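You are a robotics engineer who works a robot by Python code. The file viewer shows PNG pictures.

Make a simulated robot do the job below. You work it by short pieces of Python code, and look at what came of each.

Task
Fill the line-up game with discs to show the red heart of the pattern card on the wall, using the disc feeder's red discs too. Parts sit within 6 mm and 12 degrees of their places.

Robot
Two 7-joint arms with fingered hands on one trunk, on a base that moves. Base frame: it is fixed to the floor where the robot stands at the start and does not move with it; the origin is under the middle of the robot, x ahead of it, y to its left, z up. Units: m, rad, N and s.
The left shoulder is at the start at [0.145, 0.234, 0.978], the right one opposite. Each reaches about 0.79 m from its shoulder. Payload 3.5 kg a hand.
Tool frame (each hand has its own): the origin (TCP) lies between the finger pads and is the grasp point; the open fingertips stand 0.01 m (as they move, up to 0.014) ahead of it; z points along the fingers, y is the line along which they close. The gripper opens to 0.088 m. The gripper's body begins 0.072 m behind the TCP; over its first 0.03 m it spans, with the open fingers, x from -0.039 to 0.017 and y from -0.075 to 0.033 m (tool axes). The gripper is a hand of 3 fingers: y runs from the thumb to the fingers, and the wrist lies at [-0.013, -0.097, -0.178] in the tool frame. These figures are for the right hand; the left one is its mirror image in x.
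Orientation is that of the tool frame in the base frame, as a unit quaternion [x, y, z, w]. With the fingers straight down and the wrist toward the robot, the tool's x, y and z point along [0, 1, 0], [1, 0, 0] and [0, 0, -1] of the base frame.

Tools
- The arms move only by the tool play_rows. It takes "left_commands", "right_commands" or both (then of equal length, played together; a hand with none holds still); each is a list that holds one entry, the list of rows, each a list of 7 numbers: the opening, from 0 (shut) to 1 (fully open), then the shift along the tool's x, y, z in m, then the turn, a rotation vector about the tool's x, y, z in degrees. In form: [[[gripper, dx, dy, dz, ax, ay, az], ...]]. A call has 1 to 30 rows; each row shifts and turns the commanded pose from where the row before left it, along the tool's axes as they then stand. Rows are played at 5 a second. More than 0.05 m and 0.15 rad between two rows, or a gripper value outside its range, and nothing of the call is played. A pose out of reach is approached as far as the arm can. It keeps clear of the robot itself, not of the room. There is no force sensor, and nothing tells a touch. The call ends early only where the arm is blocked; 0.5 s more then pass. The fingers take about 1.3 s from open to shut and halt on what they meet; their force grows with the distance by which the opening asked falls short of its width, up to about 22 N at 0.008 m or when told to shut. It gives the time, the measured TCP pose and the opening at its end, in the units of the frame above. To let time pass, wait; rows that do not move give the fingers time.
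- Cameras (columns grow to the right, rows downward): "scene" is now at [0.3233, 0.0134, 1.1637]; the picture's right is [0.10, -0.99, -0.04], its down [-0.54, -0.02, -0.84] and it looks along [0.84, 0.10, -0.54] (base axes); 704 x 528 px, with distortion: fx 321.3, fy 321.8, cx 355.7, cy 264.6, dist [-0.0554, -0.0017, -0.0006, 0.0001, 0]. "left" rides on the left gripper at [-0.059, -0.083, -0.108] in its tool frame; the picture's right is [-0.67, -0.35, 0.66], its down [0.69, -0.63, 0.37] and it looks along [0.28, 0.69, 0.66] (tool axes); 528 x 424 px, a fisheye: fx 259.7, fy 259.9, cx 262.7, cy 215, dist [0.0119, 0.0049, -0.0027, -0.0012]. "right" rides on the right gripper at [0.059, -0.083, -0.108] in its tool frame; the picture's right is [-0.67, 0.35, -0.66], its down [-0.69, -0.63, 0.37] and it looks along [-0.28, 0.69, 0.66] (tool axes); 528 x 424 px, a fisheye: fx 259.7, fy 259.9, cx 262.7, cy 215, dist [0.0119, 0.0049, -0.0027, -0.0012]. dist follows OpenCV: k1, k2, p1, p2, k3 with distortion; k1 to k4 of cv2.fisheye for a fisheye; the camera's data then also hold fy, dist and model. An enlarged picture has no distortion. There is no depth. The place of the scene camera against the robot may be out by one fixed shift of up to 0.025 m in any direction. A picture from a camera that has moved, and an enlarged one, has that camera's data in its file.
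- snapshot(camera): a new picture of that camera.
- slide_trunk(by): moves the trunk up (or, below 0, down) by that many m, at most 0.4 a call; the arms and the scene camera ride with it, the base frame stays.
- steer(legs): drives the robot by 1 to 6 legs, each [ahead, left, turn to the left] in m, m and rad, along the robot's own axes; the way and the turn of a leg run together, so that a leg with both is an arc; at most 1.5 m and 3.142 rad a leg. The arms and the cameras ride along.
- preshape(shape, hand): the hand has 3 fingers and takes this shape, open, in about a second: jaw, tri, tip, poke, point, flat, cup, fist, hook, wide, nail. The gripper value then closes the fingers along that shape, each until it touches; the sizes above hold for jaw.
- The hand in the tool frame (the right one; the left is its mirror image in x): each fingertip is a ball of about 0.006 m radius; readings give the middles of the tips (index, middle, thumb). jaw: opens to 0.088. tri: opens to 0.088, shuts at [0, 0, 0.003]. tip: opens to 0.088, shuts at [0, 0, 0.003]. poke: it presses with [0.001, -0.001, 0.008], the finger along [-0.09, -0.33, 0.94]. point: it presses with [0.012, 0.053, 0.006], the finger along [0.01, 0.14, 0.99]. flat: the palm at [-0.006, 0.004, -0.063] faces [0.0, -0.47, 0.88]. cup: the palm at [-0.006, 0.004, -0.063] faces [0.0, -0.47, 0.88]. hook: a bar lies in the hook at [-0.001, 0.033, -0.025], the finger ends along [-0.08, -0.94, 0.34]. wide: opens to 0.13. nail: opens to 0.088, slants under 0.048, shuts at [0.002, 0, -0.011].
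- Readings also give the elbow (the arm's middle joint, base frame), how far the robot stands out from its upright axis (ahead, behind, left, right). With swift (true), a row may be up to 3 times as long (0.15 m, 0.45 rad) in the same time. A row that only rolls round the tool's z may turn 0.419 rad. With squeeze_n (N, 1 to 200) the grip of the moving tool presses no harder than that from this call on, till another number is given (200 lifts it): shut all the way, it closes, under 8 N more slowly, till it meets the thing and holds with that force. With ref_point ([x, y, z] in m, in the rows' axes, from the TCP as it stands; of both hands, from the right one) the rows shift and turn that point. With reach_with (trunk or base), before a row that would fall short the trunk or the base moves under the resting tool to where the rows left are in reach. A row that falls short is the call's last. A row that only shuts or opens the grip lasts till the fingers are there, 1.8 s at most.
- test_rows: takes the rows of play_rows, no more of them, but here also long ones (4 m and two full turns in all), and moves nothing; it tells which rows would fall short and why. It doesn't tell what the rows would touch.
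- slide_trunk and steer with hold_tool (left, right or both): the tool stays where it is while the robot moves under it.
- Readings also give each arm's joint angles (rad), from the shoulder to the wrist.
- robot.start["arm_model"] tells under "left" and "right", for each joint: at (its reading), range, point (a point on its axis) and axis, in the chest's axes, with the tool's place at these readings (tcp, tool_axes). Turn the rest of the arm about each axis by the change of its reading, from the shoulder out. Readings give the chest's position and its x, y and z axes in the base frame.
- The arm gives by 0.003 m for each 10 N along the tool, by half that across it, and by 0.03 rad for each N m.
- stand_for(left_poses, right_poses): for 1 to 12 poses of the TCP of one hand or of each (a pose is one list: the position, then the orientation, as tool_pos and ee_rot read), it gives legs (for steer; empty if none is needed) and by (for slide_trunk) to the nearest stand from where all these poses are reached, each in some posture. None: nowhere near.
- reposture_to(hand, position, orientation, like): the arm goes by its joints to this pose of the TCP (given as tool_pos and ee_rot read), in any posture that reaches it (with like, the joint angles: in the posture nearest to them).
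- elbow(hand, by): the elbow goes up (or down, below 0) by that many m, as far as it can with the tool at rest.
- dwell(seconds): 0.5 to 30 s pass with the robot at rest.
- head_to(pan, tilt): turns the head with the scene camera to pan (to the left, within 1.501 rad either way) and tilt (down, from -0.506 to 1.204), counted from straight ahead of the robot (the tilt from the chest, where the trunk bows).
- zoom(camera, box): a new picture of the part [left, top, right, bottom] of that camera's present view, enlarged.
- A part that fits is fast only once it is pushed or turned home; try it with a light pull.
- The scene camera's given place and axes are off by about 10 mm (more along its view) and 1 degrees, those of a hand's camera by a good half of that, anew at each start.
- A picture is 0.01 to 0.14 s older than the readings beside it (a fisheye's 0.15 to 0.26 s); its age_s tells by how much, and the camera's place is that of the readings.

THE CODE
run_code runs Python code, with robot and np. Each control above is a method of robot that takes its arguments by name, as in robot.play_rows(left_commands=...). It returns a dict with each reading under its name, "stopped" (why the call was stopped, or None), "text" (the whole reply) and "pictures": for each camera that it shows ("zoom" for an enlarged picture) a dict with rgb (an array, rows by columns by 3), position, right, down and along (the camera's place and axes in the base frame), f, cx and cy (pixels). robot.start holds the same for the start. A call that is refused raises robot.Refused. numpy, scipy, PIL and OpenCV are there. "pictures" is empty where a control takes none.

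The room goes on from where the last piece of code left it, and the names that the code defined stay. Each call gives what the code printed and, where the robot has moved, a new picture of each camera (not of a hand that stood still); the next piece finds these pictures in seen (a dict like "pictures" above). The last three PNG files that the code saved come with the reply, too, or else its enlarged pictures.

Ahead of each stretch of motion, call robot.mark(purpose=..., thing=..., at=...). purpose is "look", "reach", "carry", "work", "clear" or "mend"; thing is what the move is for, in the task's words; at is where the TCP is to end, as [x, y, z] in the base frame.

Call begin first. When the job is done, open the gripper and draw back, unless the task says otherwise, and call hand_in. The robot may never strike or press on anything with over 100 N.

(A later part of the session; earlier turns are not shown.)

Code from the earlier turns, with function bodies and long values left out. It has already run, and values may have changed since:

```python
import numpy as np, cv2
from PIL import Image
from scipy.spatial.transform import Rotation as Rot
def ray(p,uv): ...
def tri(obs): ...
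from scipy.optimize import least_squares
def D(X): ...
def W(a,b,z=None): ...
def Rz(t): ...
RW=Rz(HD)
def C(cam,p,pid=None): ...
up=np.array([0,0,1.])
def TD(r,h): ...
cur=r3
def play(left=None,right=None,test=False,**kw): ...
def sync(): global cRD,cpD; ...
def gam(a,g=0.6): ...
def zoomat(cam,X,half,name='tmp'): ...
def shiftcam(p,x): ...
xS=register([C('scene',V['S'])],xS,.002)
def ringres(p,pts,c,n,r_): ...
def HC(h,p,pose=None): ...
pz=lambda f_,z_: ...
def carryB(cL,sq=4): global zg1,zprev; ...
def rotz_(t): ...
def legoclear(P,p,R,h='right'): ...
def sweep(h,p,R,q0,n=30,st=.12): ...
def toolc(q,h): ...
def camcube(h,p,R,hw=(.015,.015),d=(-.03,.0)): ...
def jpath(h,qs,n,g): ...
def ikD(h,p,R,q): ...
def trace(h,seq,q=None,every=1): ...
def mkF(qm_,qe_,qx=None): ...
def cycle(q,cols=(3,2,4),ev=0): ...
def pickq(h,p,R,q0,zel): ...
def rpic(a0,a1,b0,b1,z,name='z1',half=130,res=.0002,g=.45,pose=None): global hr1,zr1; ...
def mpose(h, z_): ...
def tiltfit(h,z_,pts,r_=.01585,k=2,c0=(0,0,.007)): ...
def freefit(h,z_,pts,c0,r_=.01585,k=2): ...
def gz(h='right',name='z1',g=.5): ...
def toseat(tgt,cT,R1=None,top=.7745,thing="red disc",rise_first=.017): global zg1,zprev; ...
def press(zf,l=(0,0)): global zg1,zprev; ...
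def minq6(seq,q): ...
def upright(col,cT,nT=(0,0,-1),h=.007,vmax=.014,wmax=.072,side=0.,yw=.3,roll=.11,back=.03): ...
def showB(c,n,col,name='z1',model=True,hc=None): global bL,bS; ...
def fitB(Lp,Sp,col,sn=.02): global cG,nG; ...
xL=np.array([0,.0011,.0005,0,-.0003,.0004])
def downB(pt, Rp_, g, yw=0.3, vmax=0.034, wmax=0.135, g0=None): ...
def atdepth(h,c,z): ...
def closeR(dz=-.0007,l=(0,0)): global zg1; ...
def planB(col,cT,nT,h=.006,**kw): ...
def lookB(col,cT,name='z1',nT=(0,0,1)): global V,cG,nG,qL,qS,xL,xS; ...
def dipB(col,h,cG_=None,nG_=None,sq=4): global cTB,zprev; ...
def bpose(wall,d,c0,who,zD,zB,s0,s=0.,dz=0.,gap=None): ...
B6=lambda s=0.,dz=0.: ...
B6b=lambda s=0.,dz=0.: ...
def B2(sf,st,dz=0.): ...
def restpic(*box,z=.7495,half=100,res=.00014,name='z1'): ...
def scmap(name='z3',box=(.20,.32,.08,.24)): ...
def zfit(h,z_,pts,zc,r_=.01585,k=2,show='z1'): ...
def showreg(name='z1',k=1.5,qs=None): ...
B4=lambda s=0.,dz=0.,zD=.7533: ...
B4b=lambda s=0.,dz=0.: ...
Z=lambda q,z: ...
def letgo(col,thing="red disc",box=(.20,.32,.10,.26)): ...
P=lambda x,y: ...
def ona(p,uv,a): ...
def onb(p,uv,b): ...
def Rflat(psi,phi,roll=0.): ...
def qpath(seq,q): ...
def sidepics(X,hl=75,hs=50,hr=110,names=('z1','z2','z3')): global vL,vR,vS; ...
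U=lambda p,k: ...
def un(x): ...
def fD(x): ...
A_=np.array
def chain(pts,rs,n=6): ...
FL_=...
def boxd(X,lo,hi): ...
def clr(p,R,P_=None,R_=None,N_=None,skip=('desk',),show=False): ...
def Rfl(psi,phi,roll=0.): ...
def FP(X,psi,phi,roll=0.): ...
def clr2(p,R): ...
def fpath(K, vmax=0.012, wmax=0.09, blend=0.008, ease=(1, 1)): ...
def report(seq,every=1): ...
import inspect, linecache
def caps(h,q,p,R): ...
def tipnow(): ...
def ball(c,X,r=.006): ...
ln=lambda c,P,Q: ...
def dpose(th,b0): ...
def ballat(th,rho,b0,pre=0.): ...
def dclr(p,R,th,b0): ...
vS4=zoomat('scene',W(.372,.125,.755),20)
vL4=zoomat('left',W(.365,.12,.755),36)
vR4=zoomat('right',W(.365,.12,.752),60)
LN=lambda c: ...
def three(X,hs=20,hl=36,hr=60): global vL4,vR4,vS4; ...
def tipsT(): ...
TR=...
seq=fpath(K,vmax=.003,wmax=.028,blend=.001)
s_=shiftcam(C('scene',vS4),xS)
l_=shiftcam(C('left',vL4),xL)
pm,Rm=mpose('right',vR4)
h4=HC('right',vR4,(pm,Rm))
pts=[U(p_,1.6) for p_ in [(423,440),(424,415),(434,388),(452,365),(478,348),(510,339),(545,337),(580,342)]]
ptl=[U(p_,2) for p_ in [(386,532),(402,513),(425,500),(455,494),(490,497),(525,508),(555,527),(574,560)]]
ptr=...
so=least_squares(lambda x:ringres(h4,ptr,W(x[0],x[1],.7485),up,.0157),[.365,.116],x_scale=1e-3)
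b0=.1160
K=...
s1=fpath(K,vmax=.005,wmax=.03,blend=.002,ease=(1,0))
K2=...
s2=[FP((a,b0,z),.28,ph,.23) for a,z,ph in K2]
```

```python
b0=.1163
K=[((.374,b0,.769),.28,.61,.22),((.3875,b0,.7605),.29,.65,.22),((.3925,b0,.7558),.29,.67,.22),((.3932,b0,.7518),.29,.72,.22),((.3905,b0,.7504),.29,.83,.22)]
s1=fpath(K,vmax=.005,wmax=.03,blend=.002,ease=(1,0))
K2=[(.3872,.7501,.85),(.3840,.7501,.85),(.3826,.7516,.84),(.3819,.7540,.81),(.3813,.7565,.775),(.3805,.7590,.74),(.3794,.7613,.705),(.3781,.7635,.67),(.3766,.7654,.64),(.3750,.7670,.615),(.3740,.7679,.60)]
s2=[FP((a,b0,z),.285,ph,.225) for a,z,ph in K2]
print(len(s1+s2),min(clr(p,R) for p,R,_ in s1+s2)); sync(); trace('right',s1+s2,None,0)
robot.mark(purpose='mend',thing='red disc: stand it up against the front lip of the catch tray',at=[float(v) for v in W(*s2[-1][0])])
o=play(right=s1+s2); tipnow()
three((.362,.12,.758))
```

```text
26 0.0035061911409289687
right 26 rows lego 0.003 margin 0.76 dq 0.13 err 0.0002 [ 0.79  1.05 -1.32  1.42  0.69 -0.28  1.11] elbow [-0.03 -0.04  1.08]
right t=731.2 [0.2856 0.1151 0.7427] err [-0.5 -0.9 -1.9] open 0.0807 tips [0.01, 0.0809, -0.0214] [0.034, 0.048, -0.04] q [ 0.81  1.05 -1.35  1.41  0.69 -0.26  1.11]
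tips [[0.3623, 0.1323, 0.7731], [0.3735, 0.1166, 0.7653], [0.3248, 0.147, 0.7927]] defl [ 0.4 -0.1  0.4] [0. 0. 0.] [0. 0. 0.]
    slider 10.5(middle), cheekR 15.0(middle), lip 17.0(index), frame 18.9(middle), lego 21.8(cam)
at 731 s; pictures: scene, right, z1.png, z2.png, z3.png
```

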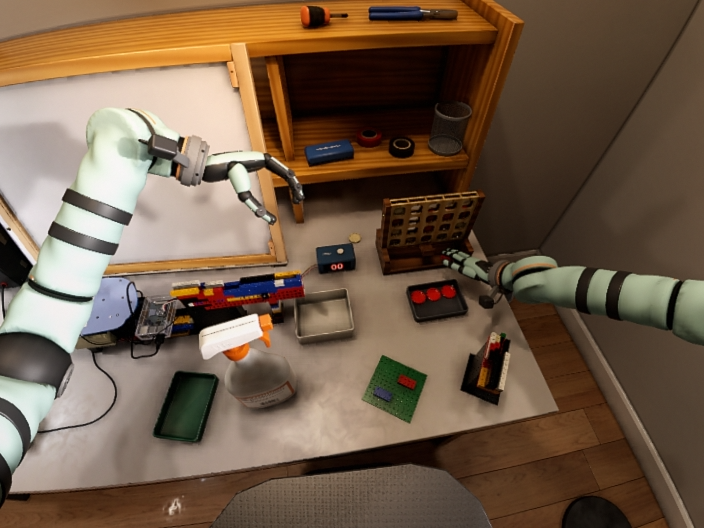

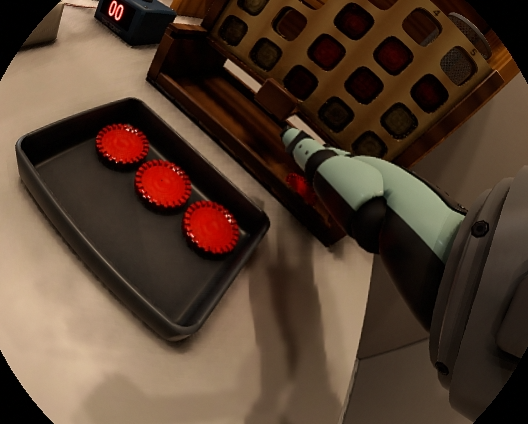

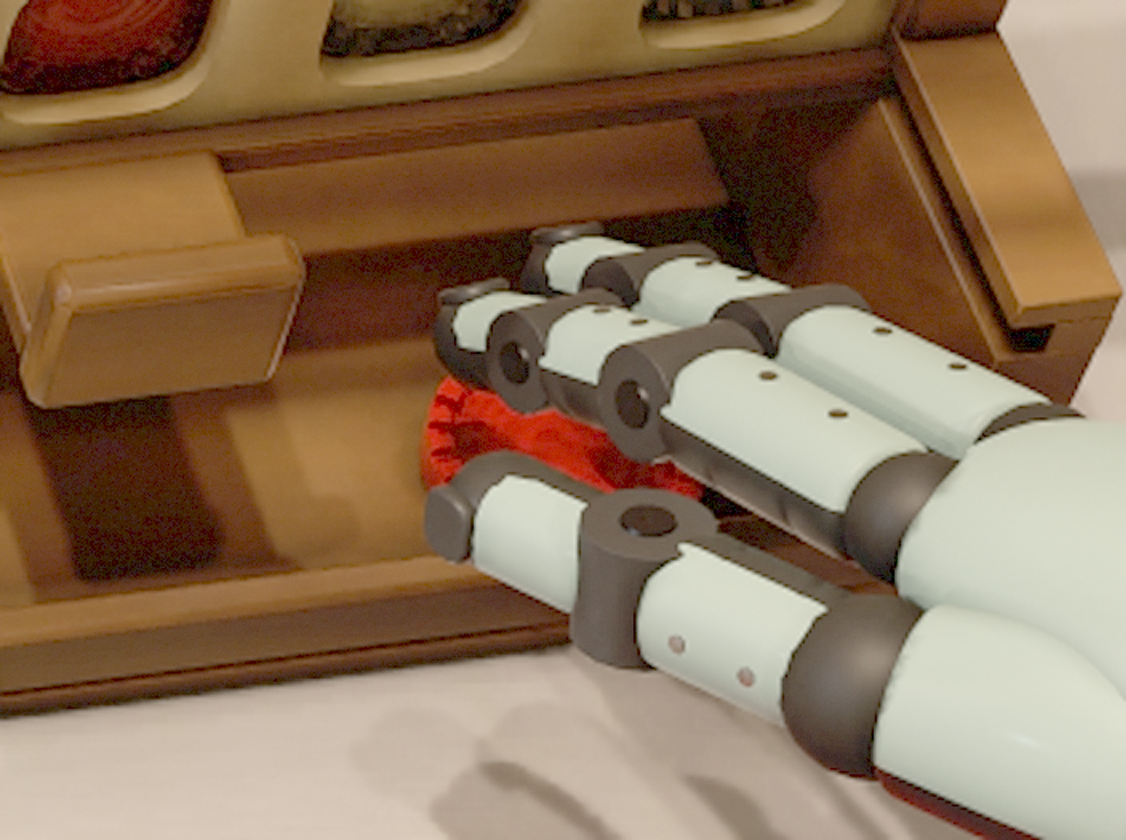

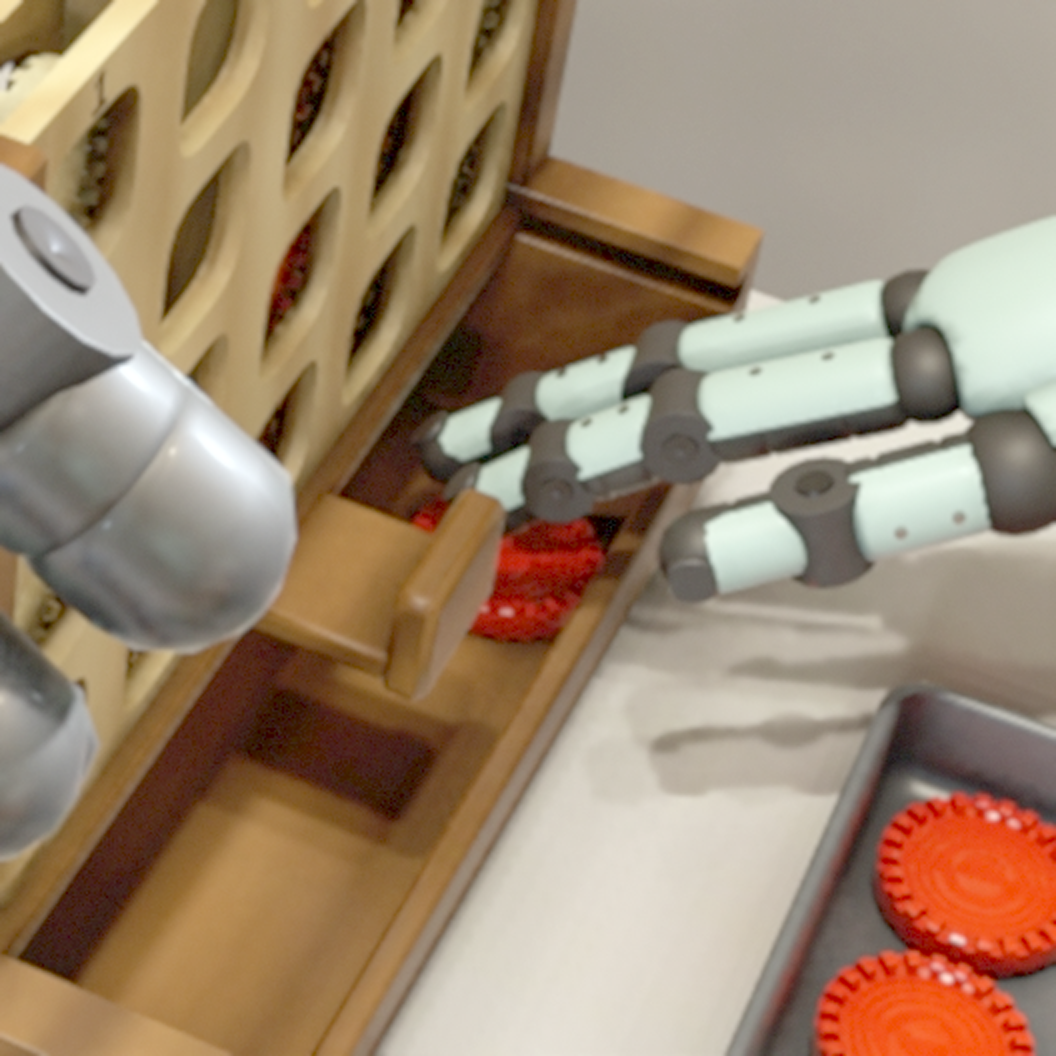

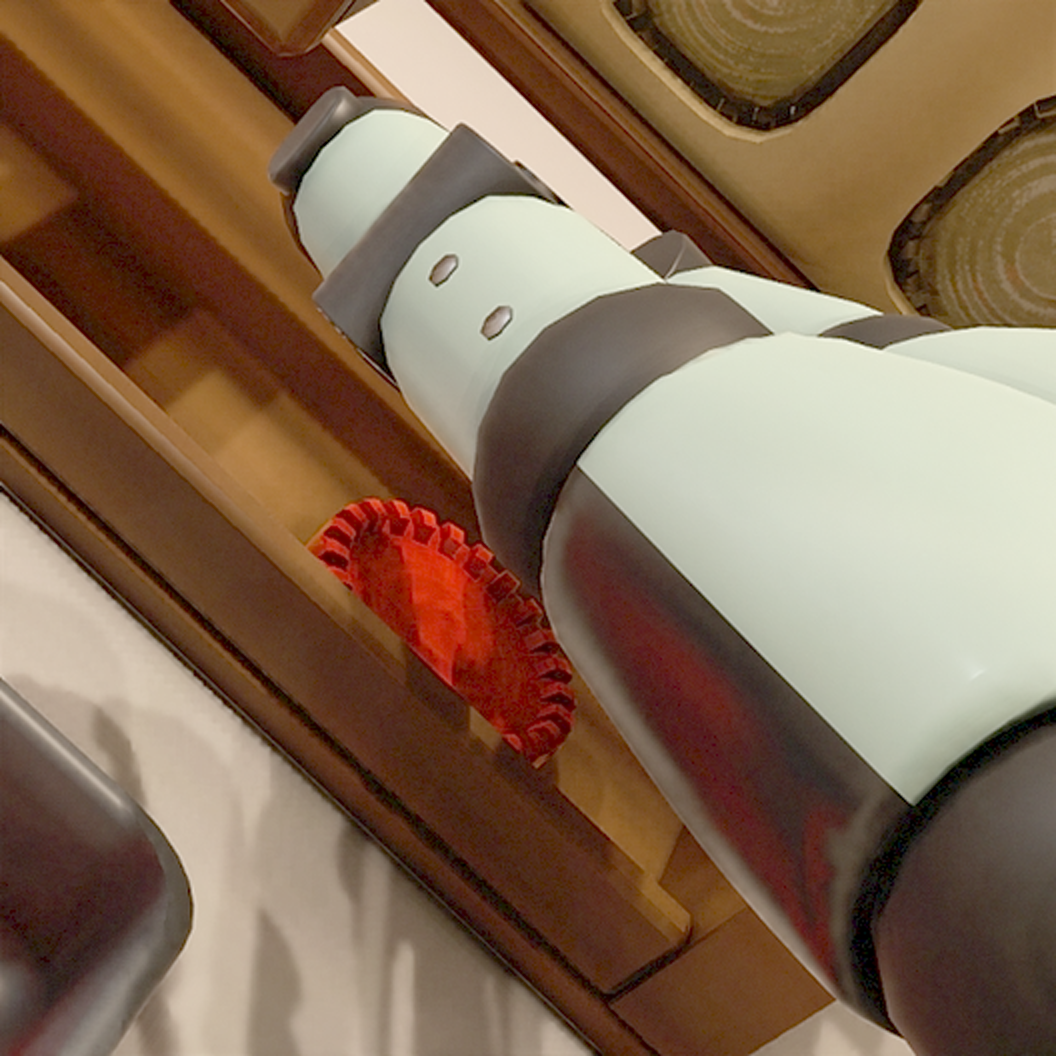

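```python
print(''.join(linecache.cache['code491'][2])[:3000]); print(FL_)
pl,Rl=TD(cur,'left'); print(pl,np.round(Rl,2),cur['left_fingertips'])
wS=zoomat('scene',W(*(pl+Rl@[0,0,-.035])),50); Image.fromarray(cv2.resize(gam(wS['rgb'],.6),None,fx=1.7,fy=1.7,interpolation=cv2.INTER_CUBIC)).save('z1.png')
wL=zoomat('left',W(*(pl+Rl@[0,0,-.035])),150); Image.fromarray(cv2.resize(gam(wL['rgb'],.6),None,fx=1.9,fy=1.9,interpolation=cv2.INTER_CUBIC)).save('z2.png')
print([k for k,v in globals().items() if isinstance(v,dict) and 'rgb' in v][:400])
```

```text
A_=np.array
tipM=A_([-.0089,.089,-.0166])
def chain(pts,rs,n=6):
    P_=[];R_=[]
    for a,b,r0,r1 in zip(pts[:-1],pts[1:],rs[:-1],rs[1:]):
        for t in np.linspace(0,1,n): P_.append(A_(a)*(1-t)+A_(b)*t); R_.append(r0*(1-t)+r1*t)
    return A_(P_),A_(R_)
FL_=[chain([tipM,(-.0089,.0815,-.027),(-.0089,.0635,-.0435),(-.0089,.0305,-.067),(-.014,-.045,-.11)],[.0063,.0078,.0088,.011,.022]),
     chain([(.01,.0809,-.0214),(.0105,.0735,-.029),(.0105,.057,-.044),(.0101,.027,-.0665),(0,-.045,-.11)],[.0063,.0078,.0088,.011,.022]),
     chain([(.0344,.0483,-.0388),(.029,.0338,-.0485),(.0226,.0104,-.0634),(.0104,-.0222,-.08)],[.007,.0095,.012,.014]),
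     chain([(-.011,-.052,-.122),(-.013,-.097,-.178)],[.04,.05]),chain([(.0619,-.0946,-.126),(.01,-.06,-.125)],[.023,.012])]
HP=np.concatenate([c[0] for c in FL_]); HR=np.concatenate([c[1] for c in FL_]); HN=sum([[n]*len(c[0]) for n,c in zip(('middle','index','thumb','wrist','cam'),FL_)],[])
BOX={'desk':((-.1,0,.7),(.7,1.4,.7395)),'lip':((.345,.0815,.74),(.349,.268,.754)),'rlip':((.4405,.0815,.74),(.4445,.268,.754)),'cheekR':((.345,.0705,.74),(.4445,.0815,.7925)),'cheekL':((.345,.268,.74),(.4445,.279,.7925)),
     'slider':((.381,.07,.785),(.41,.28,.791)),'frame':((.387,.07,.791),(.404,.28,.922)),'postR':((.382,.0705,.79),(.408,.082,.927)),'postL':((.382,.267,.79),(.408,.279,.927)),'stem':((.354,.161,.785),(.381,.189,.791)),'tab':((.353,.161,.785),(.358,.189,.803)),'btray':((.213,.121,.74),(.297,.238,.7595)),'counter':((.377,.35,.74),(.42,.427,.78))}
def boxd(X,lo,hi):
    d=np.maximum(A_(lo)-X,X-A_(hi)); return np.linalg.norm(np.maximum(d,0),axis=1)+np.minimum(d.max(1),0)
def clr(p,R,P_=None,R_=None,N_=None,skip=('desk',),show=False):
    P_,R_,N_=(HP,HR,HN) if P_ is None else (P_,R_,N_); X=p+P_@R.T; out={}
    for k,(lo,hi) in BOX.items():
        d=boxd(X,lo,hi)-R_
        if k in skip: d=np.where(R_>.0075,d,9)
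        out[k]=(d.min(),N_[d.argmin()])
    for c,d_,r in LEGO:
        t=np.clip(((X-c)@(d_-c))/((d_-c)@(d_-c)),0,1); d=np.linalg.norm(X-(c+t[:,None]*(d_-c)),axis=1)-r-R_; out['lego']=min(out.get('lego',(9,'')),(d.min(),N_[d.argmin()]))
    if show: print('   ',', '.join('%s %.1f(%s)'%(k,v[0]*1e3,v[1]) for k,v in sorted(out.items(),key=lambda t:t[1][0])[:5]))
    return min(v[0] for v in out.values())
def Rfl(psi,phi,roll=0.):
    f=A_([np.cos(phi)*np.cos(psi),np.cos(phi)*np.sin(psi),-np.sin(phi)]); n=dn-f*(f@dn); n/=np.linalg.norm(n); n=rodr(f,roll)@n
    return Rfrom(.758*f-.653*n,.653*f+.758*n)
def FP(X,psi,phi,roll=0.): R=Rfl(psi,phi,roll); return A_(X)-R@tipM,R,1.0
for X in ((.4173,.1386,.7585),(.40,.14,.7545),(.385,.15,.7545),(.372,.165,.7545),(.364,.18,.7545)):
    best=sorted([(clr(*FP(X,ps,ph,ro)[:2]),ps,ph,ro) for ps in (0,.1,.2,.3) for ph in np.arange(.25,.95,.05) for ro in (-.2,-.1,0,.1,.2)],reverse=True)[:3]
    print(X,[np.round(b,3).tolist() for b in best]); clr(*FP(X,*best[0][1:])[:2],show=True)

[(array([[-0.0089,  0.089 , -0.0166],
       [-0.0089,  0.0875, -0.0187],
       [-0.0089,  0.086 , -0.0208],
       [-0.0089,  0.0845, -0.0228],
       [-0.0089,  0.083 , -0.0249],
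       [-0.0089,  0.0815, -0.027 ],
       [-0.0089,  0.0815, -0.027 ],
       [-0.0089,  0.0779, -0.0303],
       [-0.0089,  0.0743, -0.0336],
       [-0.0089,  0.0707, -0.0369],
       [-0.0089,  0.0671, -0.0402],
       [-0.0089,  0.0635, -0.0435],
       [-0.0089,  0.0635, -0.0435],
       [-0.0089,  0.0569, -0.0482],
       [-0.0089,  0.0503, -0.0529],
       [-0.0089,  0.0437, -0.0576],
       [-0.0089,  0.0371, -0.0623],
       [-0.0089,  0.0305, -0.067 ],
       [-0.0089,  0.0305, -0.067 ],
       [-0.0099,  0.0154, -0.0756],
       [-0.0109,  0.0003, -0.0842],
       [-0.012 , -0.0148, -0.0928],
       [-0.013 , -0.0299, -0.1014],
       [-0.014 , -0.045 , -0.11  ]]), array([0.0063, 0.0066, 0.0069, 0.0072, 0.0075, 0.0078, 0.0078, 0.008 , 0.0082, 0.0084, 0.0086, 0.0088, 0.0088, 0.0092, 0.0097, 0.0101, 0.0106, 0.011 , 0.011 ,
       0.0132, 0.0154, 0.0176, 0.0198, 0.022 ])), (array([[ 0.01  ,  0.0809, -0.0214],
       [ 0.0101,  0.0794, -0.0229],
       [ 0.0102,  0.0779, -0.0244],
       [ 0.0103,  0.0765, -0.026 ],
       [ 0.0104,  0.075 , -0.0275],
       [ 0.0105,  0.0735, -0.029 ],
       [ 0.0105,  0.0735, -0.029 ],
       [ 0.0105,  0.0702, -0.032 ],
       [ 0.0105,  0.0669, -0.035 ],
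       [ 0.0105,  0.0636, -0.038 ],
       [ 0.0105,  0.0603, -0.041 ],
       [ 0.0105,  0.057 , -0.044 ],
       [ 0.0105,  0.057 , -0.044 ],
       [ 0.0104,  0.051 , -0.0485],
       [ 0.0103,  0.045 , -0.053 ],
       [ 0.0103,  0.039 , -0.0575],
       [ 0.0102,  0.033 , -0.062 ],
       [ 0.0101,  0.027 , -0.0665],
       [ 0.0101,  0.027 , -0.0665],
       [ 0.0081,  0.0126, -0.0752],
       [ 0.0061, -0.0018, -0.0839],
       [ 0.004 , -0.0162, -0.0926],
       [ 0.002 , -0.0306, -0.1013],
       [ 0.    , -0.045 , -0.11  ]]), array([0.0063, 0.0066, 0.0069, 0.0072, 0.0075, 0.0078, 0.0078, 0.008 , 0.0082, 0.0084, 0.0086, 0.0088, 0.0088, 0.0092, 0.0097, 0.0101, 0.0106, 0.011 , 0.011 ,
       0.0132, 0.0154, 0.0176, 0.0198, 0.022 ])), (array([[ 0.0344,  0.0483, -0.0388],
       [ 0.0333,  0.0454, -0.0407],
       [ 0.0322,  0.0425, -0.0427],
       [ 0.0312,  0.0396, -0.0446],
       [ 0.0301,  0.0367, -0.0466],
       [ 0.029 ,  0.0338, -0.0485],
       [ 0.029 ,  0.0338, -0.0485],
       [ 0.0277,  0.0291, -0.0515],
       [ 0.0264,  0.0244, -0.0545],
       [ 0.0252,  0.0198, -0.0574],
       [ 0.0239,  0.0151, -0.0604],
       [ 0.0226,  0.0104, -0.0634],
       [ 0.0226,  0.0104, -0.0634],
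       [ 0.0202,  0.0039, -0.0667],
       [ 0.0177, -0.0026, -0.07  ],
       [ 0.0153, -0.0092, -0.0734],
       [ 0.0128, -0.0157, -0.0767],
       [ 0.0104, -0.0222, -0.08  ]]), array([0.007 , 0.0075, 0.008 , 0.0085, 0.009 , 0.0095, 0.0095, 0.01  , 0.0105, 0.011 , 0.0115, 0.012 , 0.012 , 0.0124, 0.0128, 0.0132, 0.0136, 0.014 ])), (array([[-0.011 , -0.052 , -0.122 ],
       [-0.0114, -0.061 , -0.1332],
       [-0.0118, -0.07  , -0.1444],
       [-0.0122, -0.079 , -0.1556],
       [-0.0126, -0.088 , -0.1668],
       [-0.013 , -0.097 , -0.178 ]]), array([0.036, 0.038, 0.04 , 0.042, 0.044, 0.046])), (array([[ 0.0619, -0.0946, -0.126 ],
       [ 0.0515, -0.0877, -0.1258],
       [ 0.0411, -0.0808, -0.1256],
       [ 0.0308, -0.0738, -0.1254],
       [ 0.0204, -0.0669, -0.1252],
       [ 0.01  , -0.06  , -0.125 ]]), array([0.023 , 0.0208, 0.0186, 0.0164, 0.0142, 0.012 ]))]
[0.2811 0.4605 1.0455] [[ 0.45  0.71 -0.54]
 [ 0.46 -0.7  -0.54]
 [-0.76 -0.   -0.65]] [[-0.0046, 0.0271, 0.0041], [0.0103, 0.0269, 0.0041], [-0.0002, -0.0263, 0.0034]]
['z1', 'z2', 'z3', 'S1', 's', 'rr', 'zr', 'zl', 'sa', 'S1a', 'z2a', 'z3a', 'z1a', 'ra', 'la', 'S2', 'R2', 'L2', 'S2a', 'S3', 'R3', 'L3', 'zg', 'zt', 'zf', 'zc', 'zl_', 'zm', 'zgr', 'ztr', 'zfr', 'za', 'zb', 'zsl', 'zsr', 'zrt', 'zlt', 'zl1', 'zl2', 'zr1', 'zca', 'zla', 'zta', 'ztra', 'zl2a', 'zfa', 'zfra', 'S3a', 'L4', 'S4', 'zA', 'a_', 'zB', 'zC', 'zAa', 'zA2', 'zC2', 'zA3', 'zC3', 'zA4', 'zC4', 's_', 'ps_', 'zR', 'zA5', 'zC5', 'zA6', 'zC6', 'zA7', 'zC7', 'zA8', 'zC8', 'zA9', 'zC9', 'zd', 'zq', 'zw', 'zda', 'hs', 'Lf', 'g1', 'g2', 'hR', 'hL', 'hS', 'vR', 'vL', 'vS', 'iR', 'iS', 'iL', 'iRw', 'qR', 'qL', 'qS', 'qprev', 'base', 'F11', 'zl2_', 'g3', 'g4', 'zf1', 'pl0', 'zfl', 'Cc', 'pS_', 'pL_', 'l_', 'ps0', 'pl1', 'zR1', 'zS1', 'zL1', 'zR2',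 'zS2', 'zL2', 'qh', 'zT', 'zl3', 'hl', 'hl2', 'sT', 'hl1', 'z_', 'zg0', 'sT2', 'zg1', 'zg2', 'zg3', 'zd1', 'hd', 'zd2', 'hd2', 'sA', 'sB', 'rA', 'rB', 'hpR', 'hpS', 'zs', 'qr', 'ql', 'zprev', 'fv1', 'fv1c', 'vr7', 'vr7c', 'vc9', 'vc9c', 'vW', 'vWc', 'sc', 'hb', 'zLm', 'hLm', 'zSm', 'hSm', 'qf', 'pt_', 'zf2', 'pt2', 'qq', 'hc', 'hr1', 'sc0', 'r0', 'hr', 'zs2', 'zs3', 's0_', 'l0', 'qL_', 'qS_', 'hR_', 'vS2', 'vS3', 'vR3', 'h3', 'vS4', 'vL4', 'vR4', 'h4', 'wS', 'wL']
at 731 s; pictures: z1.png, z2.png
```

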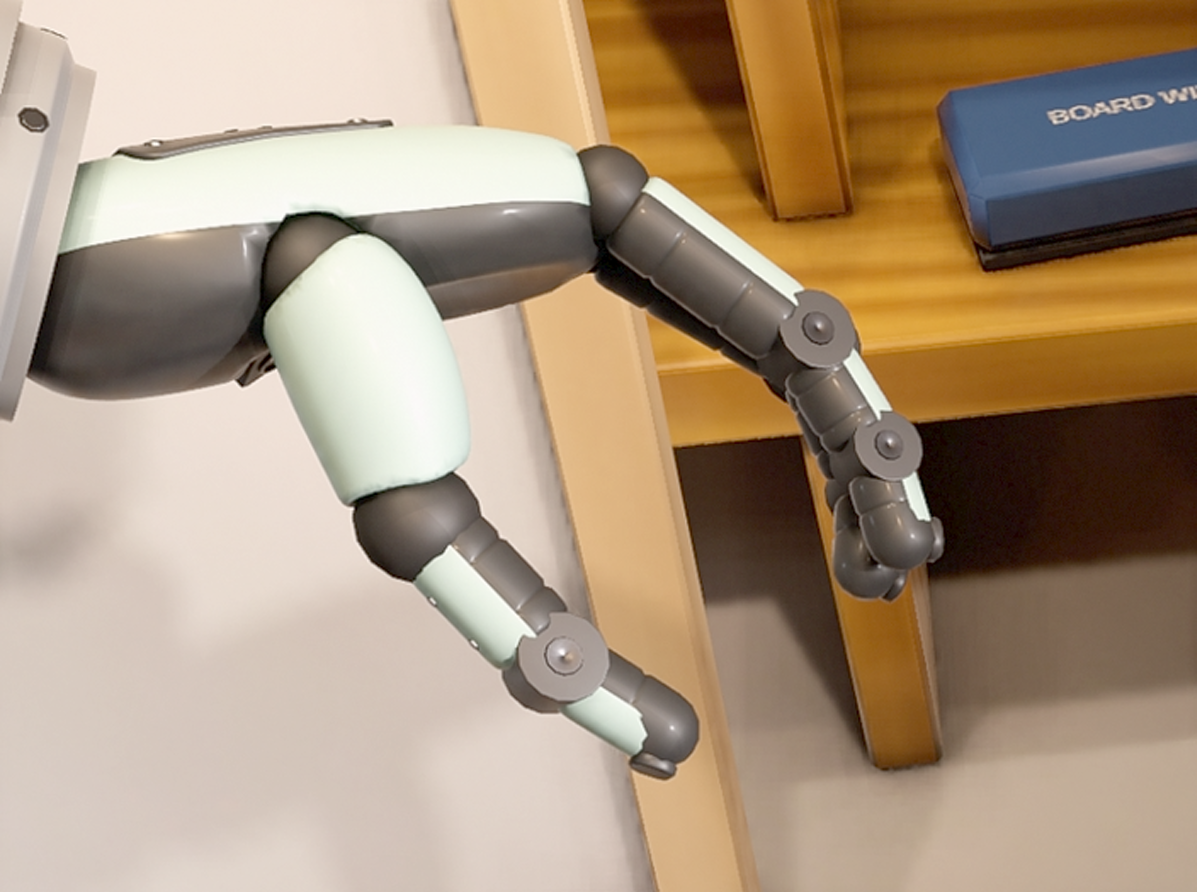

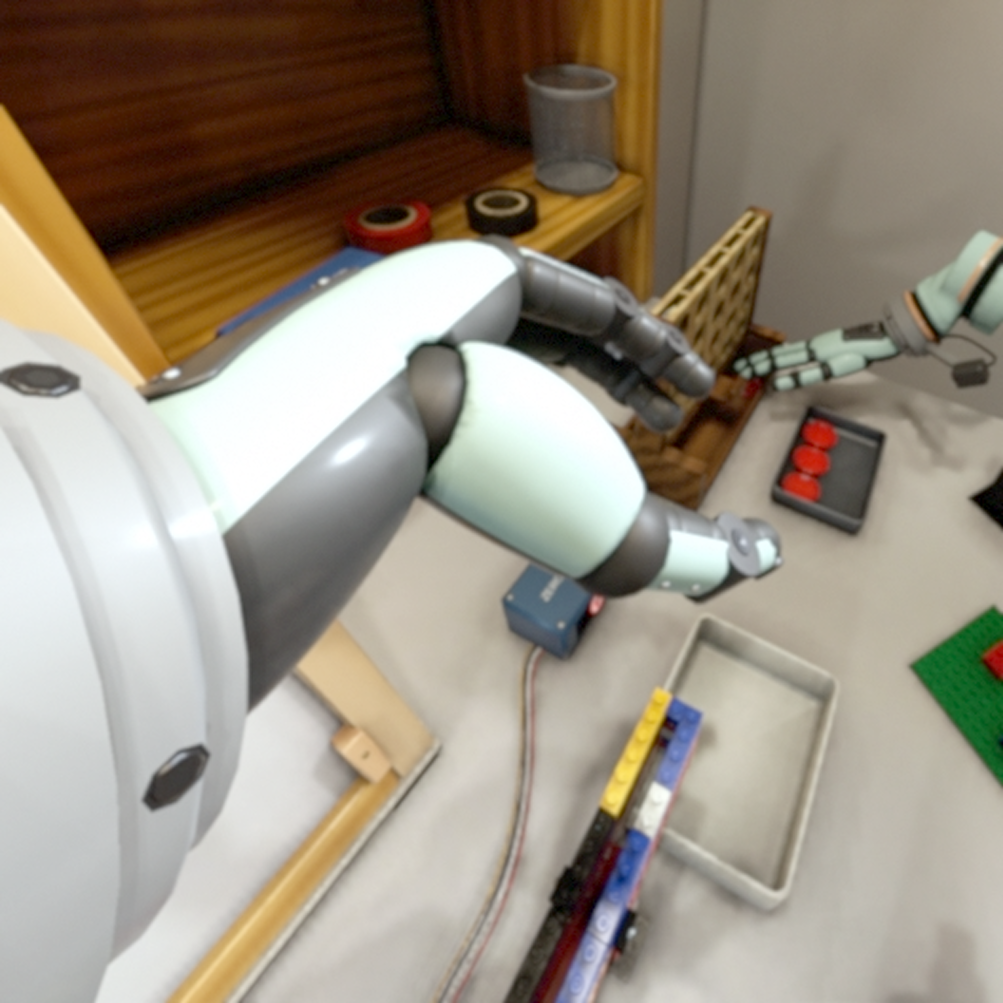

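```python
sw=shiftcam(C('scene',wS),xS); lw=HC('left',wL,(pl,Rl))
def onxT(c,uv,x,p,R):
    o,d=ray(c,uv); o=R.T@(D(o)-p); d=R.T@(RW.T@d); return o+d*(x-o[0])/d[0]
for n_,uv,x in (('i tip',(896,537),-.0046),('m tip',(866,567),.0103),('t tip',(665,727),0),('i DIP cap',(888,442),-.0145),('i PIP cap',(817,325),-.018),('i MCP',(610,185),-.010),('t IP cap',(563,655),-.011),('t MCP',(415,527),-.003),('t CMC',(318,268),-.008),('t nail',(655,768),0),('i nail',(938,540),-.0046),('palm edge',(560,283),0),('palm edge2',(460,314),0)):
    print(n_,np.round(onxT(sw,U(uv,1.7),x,pl,Rl),4))
for n_,us,ul in (('t IP cap',(563,655),(743,542)),('i PIP cap',(817,325),(622,293)),('i DIP cap',(888,442),(672,331)),('t MCP',(415,527),(620,535)),('t CMC',(318,268),(448,395)),('i tip',(896,537),(695,374))):
    X,e=tri([(sw,U(us,1.7)),(lw,U(ul,1.9))]); print(n_,np.round(Rl.T@(D(X)-pl),4),e)
ims=[]
for k in ('hS','iS','qS','hpS','sA','sB'):
    a=globals()[k]['rgb']; ims.append(cv2.resize(gam(a,.6),(560,420)))
Image.fromarray(np.vstack([np.hstack(ims[:3]),np.hstack(ims[3:])])).save('z1.png')
```

```text
i tip [-0.0046  0.0296  0.0036]
m tip [0.0103 0.0298 0.0041]
t tip [ 0.     -0.0229  0.0033]
i DIP cap [-0.0145  0.0344 -0.0087]
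i PIP cap [-0.018   0.0361 -0.0296]
i MCP [-0.01    0.0279 -0.0661]
t IP cap [-0.011  -0.0325 -0.0144]
t MCP [-0.003  -0.0333 -0.0429]
t CMC [-0.008  -0.0191 -0.0801]
t nail [ 0.     -0.0289  0.0072]
i nail [-0.0046  0.0355  0.0083]
palm edge [ 0.      0.0149 -0.06  ]
palm edge2 [ 0.     -0.0022 -0.0647]
t IP cap [-0.0083 -0.0327 -0.0142] [0.0013, 0.0013]
i PIP cap [-0.0149  0.0374 -0.0294] [0.0006, 0.0006]
i DIP cap [-0.0127  0.0354 -0.0087] [0.0001, 0.0001]
t MCP [-0.0027 -0.0334 -0.0429] [0.0003, 0.0003]
t CMC [-0.0109 -0.0212 -0.0788] [0.0009, 0.0009]
i tip [-0.0069  0.0284  0.0036] [0.0, 0.0]
at 731 s; pictures: z1.png
```

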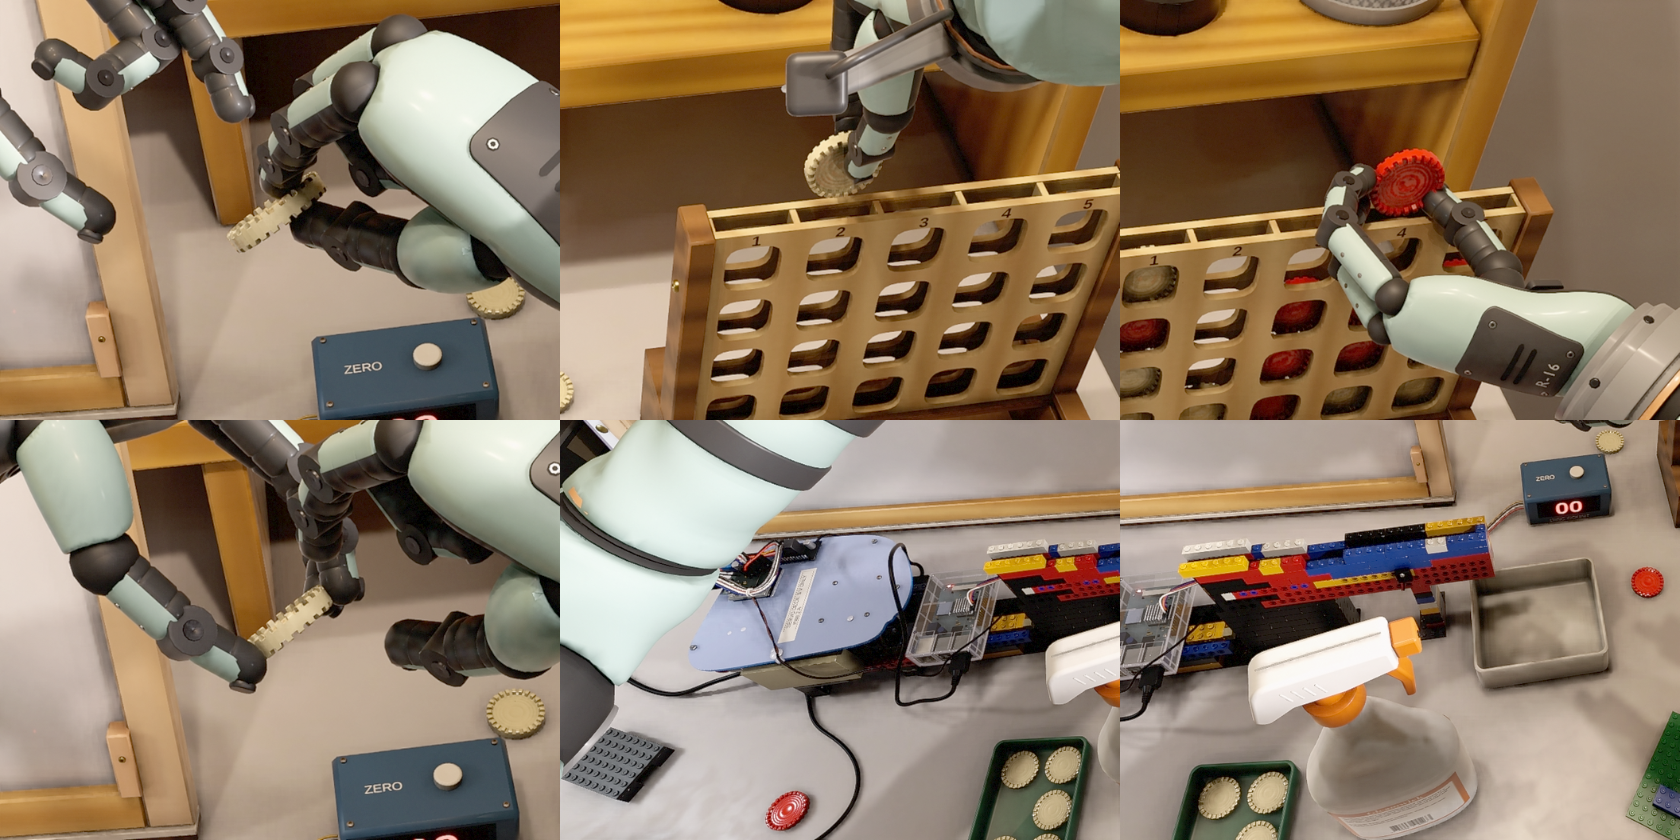

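```python
def tipmodel(h=.027):
    e=h-.027
    F=[chain([(0,h+.0005,.0025),(.002,.0330+e*.85,-.0098),(.005,.0350+e*.55,-.0305),(.010,.0268,-.0665),(0,-.045,-.11)],[.0062,.0072,.0085,.0095,.022]),
       chain([(-.006,-.003,-.040),(-.007,.003,-.027),(-.008,.027,-.027),(-.009,.030,-.067),(-.014,-.045,-.11)],[.0062,.0075,.009,.0095,.022]),
       chain([(0,-h+.0005,.002),(0,-.035-e*.75,-.0155),(.002,-.0355-e*.45,-.0435),(.009,-.022,-.080)],[.0065,.009,.011,.015]),FL_[3],FL_[4]]
    return np.concatenate([c[0] for c in F]),np.concatenate([c[1] for c in F]),sum([[n]*len(c[0]) for n,c in zip(('index','middle','thumb','wrist','cam'),F)],[])
TM=tipmodel()
def Rtip(tau,yaw=0.,lean=0.):
    z=A_([np.sin(tau),0,-np.cos(tau)]); y=A_([0,1.,0]); R=np.c_[np.cross(y,z),y,z]
    return Rz(yaw)@Rot.from_rotvec([lean,0,0]).as_matrix()@R
def TP(X,tau,yaw=0.): R=Rtip(tau,yaw); return A_(X)-R@A_([0,0,.0023]),R
for a in (.365,.368,.371):
  for b in (.1155,.122,.127,.132):
    best=sorted([(clr(*TP((a,b,.7488),ta,yw),*TM),ta,yw) for ta in np.arange(.3,.9,.05) for yw in np.arange(-.3,.41,.1)],reverse=True)[0]
    print((a,b),np.round(best,3),end=''); clr(*TP((a,b,.7488),*best[1:]),*TM,show=True)
```

```text
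(0.365, 0.1155) [-0.005  0.7   -0.3  ]    lip -4.9(thumb), cheekR -4.8(thumb), tab 2.2(middle), stem 2.9(middle), desk 9.6(thumb)
(0.365, 0.122) [-0.002  0.5   -0.2  ]    tab -2.1(middle), lip -1.7(thumb), cheekR -1.1(thumb), stem -1.1(index), slider 9.7(middle)
(0.365, 0.127) [-0.001  0.7    0.   ]    lip -0.9(index), tab -0.2(middle), cheekR 0.5(thumb), stem 0.5(middle), desk 9.6(thumb)
(0.365, 0.132) [-0.002  0.75   0.   ]    lip -1.7(index), tab -0.8(middle), stem 0.1(middle), cheekR 5.5(thumb), desk 9.2(thumb)
(0.368, 0.1155) [-0.005  0.8   -0.3  ]    lip -4.8(thumb), cheekR -4.7(thumb), tab 1.7(middle), stem 1.9(middle), desk 8.8(thumb)
(0.368, 0.122) [-0.002  0.85  -0.1  ]    lip -2.1(thumb), cheekR -2.0(thumb), tab 2.6(middle), stem 3.1(middle), desk 8.4(thumb)
(0.368, 0.127) [-0.001  0.75   0.   ]    tab -0.6(middle), stem -0.1(middle), cheekR 0.1(thumb), lip 0.3(index), desk 9.2(thumb)
(0.368, 0.132) [-0.002  0.8    0.   ]    tab -1.5(middle), stem -0.7(middle), lip -0.7(index), cheekR 5.2(thumb), desk 8.8(thumb)
(0.371, 0.1155) [-0.004  0.85  -0.3  ]    cheekR -4.5(thumb), lip -3.9(thumb), tab 0.8(middle), stem 1.1(middle), desk 8.4(thumb)
(0.371, 0.122) [-0.002  0.9   -0.1  ]    cheekR -2.0(thumb), lip -1.5(thumb), tab 2.6(middle), stem 2.9(middle), desk 8.0(thumb)
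(0.371, 0.127) [-0.    0.85  0.  ]    lip -0.3(index), cheekR 0.0(thumb), tab 0.5(middle), stem 1.0(middle), desk 8.4(thumb)
(0.371, 0.132) [-0.001  0.8    0.1  ]    tab -1.1(middle), lip -0.8(index), stem -0.3(middle), cheekR 1.6(thumb), desk 8.8(thumb)
at 731 s; pictures: none, as the robot has not moved
```

```python
def jawmodel(h=.0245):
    e=h-.027
    F=[chain([(.0046,h,.004),(.0055,.0325+e*.85,-.0085),(.007,.0345+e*.55,-.0294),(.010,.0268,-.0665),(0,-.045,-.11)],[.0062,.0072,.0085,.0095,.022]),
       chain([(-.0103,h,.004),(-.010,.0325+e*.85,-.0088),(-.0095,.0375+e*.55,-.0300),(-.009,.030,-.067),(-.014,-.045,-.11)],[.0062,.0072,.0085,.0095,.022]),
       chain([(0,-h+.0007,.0034),(0,-.035-e*.75,-.0143),(.002,-.0355-e*.45,-.0429),(.009,-.022,-.080)],[.0065,.009,.011,.015]),FL_[3],FL_[4],
       chain([(0,.012,-.076),(0,-.01,-.085)],[.015,.018]),chain([(-.012,.012,-.076),(-.012,-.01,-.085)],[.013,.015])]
    return np.concatenate([c[0] for c in F]),np.concatenate([c[1] for c in F]),sum([[n]*len(c[0]) for n,c in zip(('index','middle','thumb','wrist','cam','palm','palm'),F)],[])
JM=jawmodel()
def JP(X,tau,yaw=0.,lean=None):
    # X: the middle of the line from thumb tip to index tip; lean levels the two
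    lean=np.arctan2(.0046*np.sin(tau)+.0006*np.cos(tau),.048) if lean is None else lean
    R=Rtip(tau,yaw,lean); return A_(X)-R@A_([.0023,0,.0037]),R
for a in (.365,.368):
  for ta in (.2,.25,.3,.35,.45,.55,.65):
    best=sorted([(clr(*JP((a,b,.7488),ta,yw),*JM),b,yw) for b in np.arange(.12,.23,.002) for yw in np.arange(-.3,.31,.05)],reverse=True)[0]
    print(a,ta,np.round(best,3),end=''); clr(*JP((a,best[1],.7488),ta,best[2]),*JM,show=True)
```

```text
0.365 0.2 [-0.001  0.18  -0.1  ]    slider -0.8(middle), tab 0.3(thumb), postR 2.0(wrist), frame 3.5(wrist), stem 4.8(thumb)
0.365 0.25 [ 0.002  0.178 -0.05 ]    slider 2.4(middle), tab 3.2(thumb), postR 5.5(wrist), lip 5.9(index), frame 7.0(wrist)
0.365 0.3 [ 0.004  0.178 -0.   ]    lip 4.1(index), tab 4.6(thumb), slider 5.5(middle), stem 7.8(thumb), postR 9.2(wrist)
0.365 0.35 [ 0.005  0.178 -0.05 ]    lip 5.0(index), slider 5.3(middle), tab 6.3(thumb), stem 8.0(thumb), desk 11.0(thumb)
0.365 0.45 [ 0.004  0.182 -0.05 ]    lip 3.9(index), tab 5.2(thumb), stem 5.6(thumb), slider 8.0(middle), desk 10.6(thumb)
0.365 0.55 [ 0.002  0.188 -0.05 ]    lip 2.4(thumb), tab 2.9(thumb), stem 3.5(thumb), desk 10.0(thumb), slider 10.4(middle)
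0.365 0.65 [ 0.001  0.224 -0.05 ]    lip 0.8(thumb), cheekL 1.3(middle), tab 4.0(thumb), stem 4.7(thumb), desk 9.4(thumb)
0.368 0.2 [-0.004  0.182 -0.1  ]    slider -3.8(middle), tab -2.4(thumb), postR -0.8(wrist), frame 0.5(wrist), stem 2.8(thumb)
0.368 0.25 [-0.    0.18 -0.05]    slider -0.4(middle), tab 0.2(thumb), postR 2.7(wrist), frame 4.0(wrist), stem 4.8(thumb)
0.368 0.3 [ 0.003  0.178 -0.   ]    slider 2.6(middle), tab 3.3(thumb), postR 6.2(wrist), lip 6.9(index), stem 7.1(thumb)
0.368 0.35 [0.005 0.176 0.05 ]    lip 5.0(index), slider 5.7(middle), tab 6.7(thumb), stem 8.5(index), postR 9.0(wrist)
0.368 0.45 [ 0.005  0.18  -0.05 ]    slider 5.3(middle), tab 6.0(thumb), stem 6.3(thumb), lip 6.4(thumb), desk 10.6(thumb)
0.368 0.55 [ 0.005  0.182 -0.05 ]    lip 4.6(thumb), tab 5.7(thumb), stem 6.2(thumb), slider 7.7(middle), desk 10.0(thumb)
0.368 0.65 [ 0.003  0.19  -0.05 ]    lip 2.7(thumb), tab 3.1(thumb), stem 3.8(thumb), desk 9.4(thumb), slider 9.9(middle)
at 731 s; pictures: none, as the robot has not moved
```

```python
for a in (.371,.374):
  for b in (.116,.13,.145,.16,.178):
    best=sorted([(clr2(*FP((a,b,.7555),ps,ph,ro)[:2]),ps,ph,ro) for ps in (.15,.25,.35) for ph in np.arange(.4,.8,.04) for ro in (.1,.2,.3)],reverse=True)[0]
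    print((a,b),np.round(best,3),end=''); clr(*FP((a,b,.7555),*best[1:])[:2],show=True)
for ph in (.52,.56,.6):
  for ro in (.12,.2):
    print(ph,ro,[round(clr(*FP((.373,b,.7555),.28,ph,ro)[:2])*1e3,1) for b in np.arange(.116,.18,.008)],end=''); clr(*FP((.373,.178,.7555),.28,ph,ro)[:2],show=True)
```

```text
(0.371, 0.116) [0.013 0.15  0.72  0.3  ]    lip 10.9(middle), tab 13.9(thumb), stem 14.9(thumb), slider 18.0(middle), desk 18.6(middle)
(0.371, 0.13) [0.012 0.35  0.76  0.3  ]    lip 9.7(index), tab 12.4(index), stem 12.5(index), slider 16.9(middle), desk 18.9(middle)
(0.371, 0.145) [0.008 0.35  0.48  0.3  ]    lip 6.3(index), tab 7.9(index), stem 8.4(index), lego 12.1(cam), desk 16.5(middle)
(0.371, 0.16) [0.007 0.35  0.52  0.2  ]    lip 5.0(index), tab 7.6(middle), stem 7.9(middle), lego 12.0(wrist), btray 15.2(thumb)
(0.371, 0.178) [0.004 0.35  0.52  0.1  ]    lip 3.1(index), tab 3.6(middle), lego 4.2(wrist), stem 4.2(middle), btray 11.5(thumb)
(0.374, 0.116) [0.015 0.25  0.76  0.3  ]    lip 12.8(index), tab 14.7(thumb), slider 14.9(middle), stem 15.6(thumb), cheekR 15.9(middle)
(0.374, 0.13) [0.013 0.35  0.68  0.3  ]    lip 10.7(index), tab 13.3(index), stem 13.4(index), slider 16.0(middle), desk 18.3(middle)
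(0.374, 0.145) [0.008 0.35  0.4   0.3  ]    lip 6.3(index), tab 8.8(index), stem 9.1(index), lego 9.6(cam), btray 11.8(thumb)
(0.374, 0.16) [0.007 0.35  0.48  0.2  ]    lip 5.8(index), tab 7.3(index), stem 7.8(index), lego 8.6(wrist), btray 13.4(thumb)
(0.374, 0.178) [0.002 0.35  0.52  0.1  ]    tab 1.9(middle), stem 2.6(middle), lip 4.5(index), lego 6.6(wrist), btray 12.5(thumb)
0.52 0.12 [np.float64(4.9), np.float64(4.9), np.float64(4.9), np.float64(4.9), np.float64(4.9), np.float64(4.9), np.float64(1.7), np.float64(-0.7)]    lego -1.9(wrist), tab 3.0(middle), stem 3.4(middle), lip 4.9(index), btray 13.3(thumb)
0.52 0.2 [np.float64(6.4), np.float64(6.4), np.float64(6.4), np.float64(6.4), np.float64(6.3), np.float64(4.8), np.float64(1.5), np.float64(-0.9)]    lego -2.1(wrist), tab 3.0(middle), stem 3.4(middle), lip 6.4(index), btray 16.1(thumb)
0.56 0.12 [np.float64(5.5), np.float64(5.5), np.float64(5.5), np.float64(5.5), np.float64(5.5), np.float64(5.5), np.float64(2.6), np.float64(1.7)]    tab 1.7(middle), stem 2.2(middle), lip 5.5(index), lego 6.6(wrist), btray 15.9(thumb)
0.56 0.2 [np.float64(7.0), np.float64(7.0), np.float64(7.0), np.float64(7.0), np.float64(5.2), np.float64(5.1), np.float64(2.8), np.float64(1.7)]    tab 1.7(middle), stem 2.2(middle), lego 6.3(wrist), lip 7.0(index), desk 17.3(middle)
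0.6 0.12 [np.float64(6.1), np.float64(6.1), np.float64(6.1), np.float64(6.1), np.float64(5.6), np.float64(5.5), np.float64(1.4), np.float64(0.3)]    tab 0.3(middle), stem 0.9(middle), lip 6.1(index), lego 15.5(wrist), desk 17.7(middle)
0.6 0.2 [np.float64(7.6), np.float64(7.6), np.float64(7.6), np.float64(6.8), np.float64(4.0), np.float64(4.0), np.float64(1.6), np.float64(0.2)]    tab 0.2(middle), stem 0.9(middle), lip 7.6(index), lego 15.2(wrist), desk 17.7(middle)
at 731 s; pictures: none, as the robot has not moved
```

```python
tipI=A_([.01,.0809,-.0214])
for X,bd in (((.381,.0965,.7505),.1155),((.381,.12,.7505),.136),((.381,.14,.7505),.156),((.381,.162,.7505),.178),((.378,.160,.7505),.178)):
    res=[]
    for ps in (.05,.12,.2,.28,.35,.42):
        for ph in np.arange(.45,.8,.04):
            for ro in (.25,.32,.4):
                p,R,_=FP(X,ps,ph,ro); zi=(p+R@tipI)[2]
                if zi>=.7590: res.append((clr2(p,R),ps,ph,ro,zi))
    for b_ in sorted(res,reverse=True)[:2]:
        p,R,_=FP(X,*b_[1:4]); print(X,np.round(b_,4).tolist(),{k:round(float(v)*1e3,1) for k,v in dclr(p,R,0,bd).items()},end=''); clr(p,R,show=True)
```

```text
(0.381, 0.0965, 0.7505) [0.0051, 0.05, 0.65, 0.32, 0.7596] {'index': 3.8, 'thumb': 28.1, 'middle': 2.1}    cheekR 3.1(middle), lip 11.5(middle), desk 13.0(middle), slider 14.8(index), tab 16.6(thumb)
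(0.381, 0.0965, 0.7505) [0.0051, 0.05, 0.69, 0.32, 0.7598] {'index': 4.0, 'thumb': 29.0, 'middle': 2.2}    cheekR 3.1(middle), lip 12.6(middle), desk 13.3(middle), slider 13.9(index), tab 16.0(thumb)
(0.381, 0.12, 0.7505) [0.0134, 0.35, 0.69, 0.32, 0.7598] {'index': 4.0, 'thumb': 30.2, 'middle': 0.4}    lip 11.8(index), cheekR 13.2(middle), desk 13.3(middle), tab 13.4(thumb), stem 14.3(thumb)
(0.381, 0.12, 0.7505) [0.0134, 0.35, 0.61, 0.4, 0.7606] {'index': 4.8, 'thumb': 30.4, 'middle': 0.4}    lip 11.4(middle), desk 12.6(middle), cheekR 13.2(middle), tab 14.0(thumb), stem 14.8(thumb)
(0.381, 0.14, 0.7505) [0.0104, 0.42, 0.53, 0.4, 0.7602] {'index': 4.4, 'thumb': 29.2, 'middle': 0.4}    lip 9.2(index), tab 10.4(index), stem 10.6(index), desk 11.9(middle), slider 17.7(middle)
(0.381, 0.14, 0.7505) [0.0102, 0.42, 0.57, 0.32, 0.7592] {'index': 3.4, 'thumb': 28.4, 'middle': 0.4}    lip 8.6(index), tab 10.2(index), stem 10.3(index), desk 12.3(middle), slider 16.8(middle)
(0.381, 0.162, 0.7505) [0.0051, 0.42, 0.45, 0.4, 0.7598] {'index': 4.0, 'thumb': 27.8, 'middle': 0.3}    tab 5.1(index), stem 5.6(index), lip 6.8(middle), desk 11.1(middle), btray 14.8(thumb)
(0.381, 0.162, 0.7505) [0.0049, 0.35, 0.45, 0.4, 0.7598] {'index': 4.0, 'thumb': 27.4, 'middle': 0.2}    tab 4.9(index), stem 5.4(index), lip 6.4(middle), lego 7.8(wrist), desk 11.1(middle)
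(0.378, 0.16, 0.7505) [0.0068, 0.42, 0.45, 0.4, 0.7598] {'index': 4.0, 'thumb': 29.4, 'middle': 0.1}    lip 5.6(middle), tab 6.8(index), stem 7.2(index), desk 11.1(middle), btray 14.4(thumb)
(0.378, 0.16, 0.7505) [0.0066, 0.35, 0.45, 0.4, 0.7598] {'index': 4.0, 'thumb': 28.8, 'middle': 0.0}    lip 5.2(middle), tab 6.6(index), lego 6.7(wrist), stem 7.0(index), desk 11.1(middle)
at 731 s; pictures: none, as the robot has not moved
```

```python
K=[((.378,.104,.7640),.12,.62,.28),((.3800,.0975,.7590),.05,.63,.32),((.3800,.0968,.7513),.05,.63,.32),((.3797,.120,.7513),.25,.58,.34),((.379,.140,.7513),.38,.52,.37),((.3785,.1585,.7513),.42,.47,.38)]
seq=fpath(K,vmax=.0055,wmax=.045,blend=.002)
report(seq,2)
robot.mark(purpose='mend',thing='red disc: push it along the catch tray to where the jaw has room',at=[float(v) for v in W(*seq[-1][0])])
o=play(right=seq); tipnow()
three((.366,.17,.755))
```

```text
0 [0.3743 0.1154 0.7676]    slider 9.0(middle), cheekR 15.1(middle), frame 17.3(middle), lip 19.2(index), tab 22.4(thumb)
2 [0.376  0.1102 0.766 ]    slider 8.5(middle), cheekR 11.9(middle), frame 16.9(middle), tab 19.1(thumb), lip 19.9(index)
4 [0.3778 0.1047 0.7642]    slider 8.3(middle), cheekR 8.7(middle), tab 16.4(thumb), frame 16.8(middle), stem 17.2(thumb)
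6 [0.3796 0.0989 0.7601]    cheekR 5.0(middle), slider 10.0(index), tab 15.8(thumb), stem 16.3(thumb), lip 17.9(middle)
8 [0.38   0.0977 0.7516]    cheekR 4.0(middle), lip 11.2(middle), desk 13.9(middle), slider 15.1(index), tab 16.4(thumb)
10 [0.3799 0.1081 0.7513]    lip 10.4(middle), cheekR 11.1(middle), tab 13.3(thumb), desk 13.4(middle), stem 14.0(thumb)
12 [0.3797 0.1187 0.7513]    lip 10.0(middle), tab 12.8(thumb), desk 13.2(middle), stem 13.7(thumb), slider 17.5(middle)
14 [0.3794 0.1297 0.7513]    lip 9.2(middle), desk 12.9(middle), tab 14.5(thumb), stem 15.5(thumb), slider 18.1(middle)
16 [0.379  0.1407 0.7513]    lip 8.3(index), tab 9.4(index), stem 9.7(index), desk 12.6(middle), slider 18.7(middle)
18 [0.3787 0.1516 0.7513]    tab 5.2(index), stem 5.7(index), lip 7.5(index), desk 12.3(middle), btray 17.2(thumb)
20 [0.3785 0.1585 0.7513]    tab 5.6(index), stem 6.0(index), lip 7.0(index), desk 12.1(middle), btray 16.0(thumb)
right 21 rows lego 0.003 margin 1.06 dq 0.07 err 0.0002 [ 0.73  0.93 -1.3   1.27  0.57  0.    1.08] elbow [-0.02 -0.02  1.05]
right t=735.9 [0.292  0.1574 0.72  ] err [-0.6 -0.5 -1.4] open 0.0807 tips [0.01, 0.0809, -0.0214] [0.034, 0.048, -0.04] q [ 0.74  0.92 -1.31  1.25  0.6   0.02  1.04]
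tips [[0.3652, 0.1727, 0.7589], [0.3775, 0.158, 0.7504], [0.3257, 0.1823, 0.7775]] defl [-0.2 -0.4 -0.8] [0. 0. 0.] [0. 0. 0.]
    lip 5.5(index), tab 7.0(index), stem 7.6(index), desk 10.6(middle), btray 14.5(thumb)
at 738 s; pictures: scene, right, z1.png, z2.png, z3.png
```

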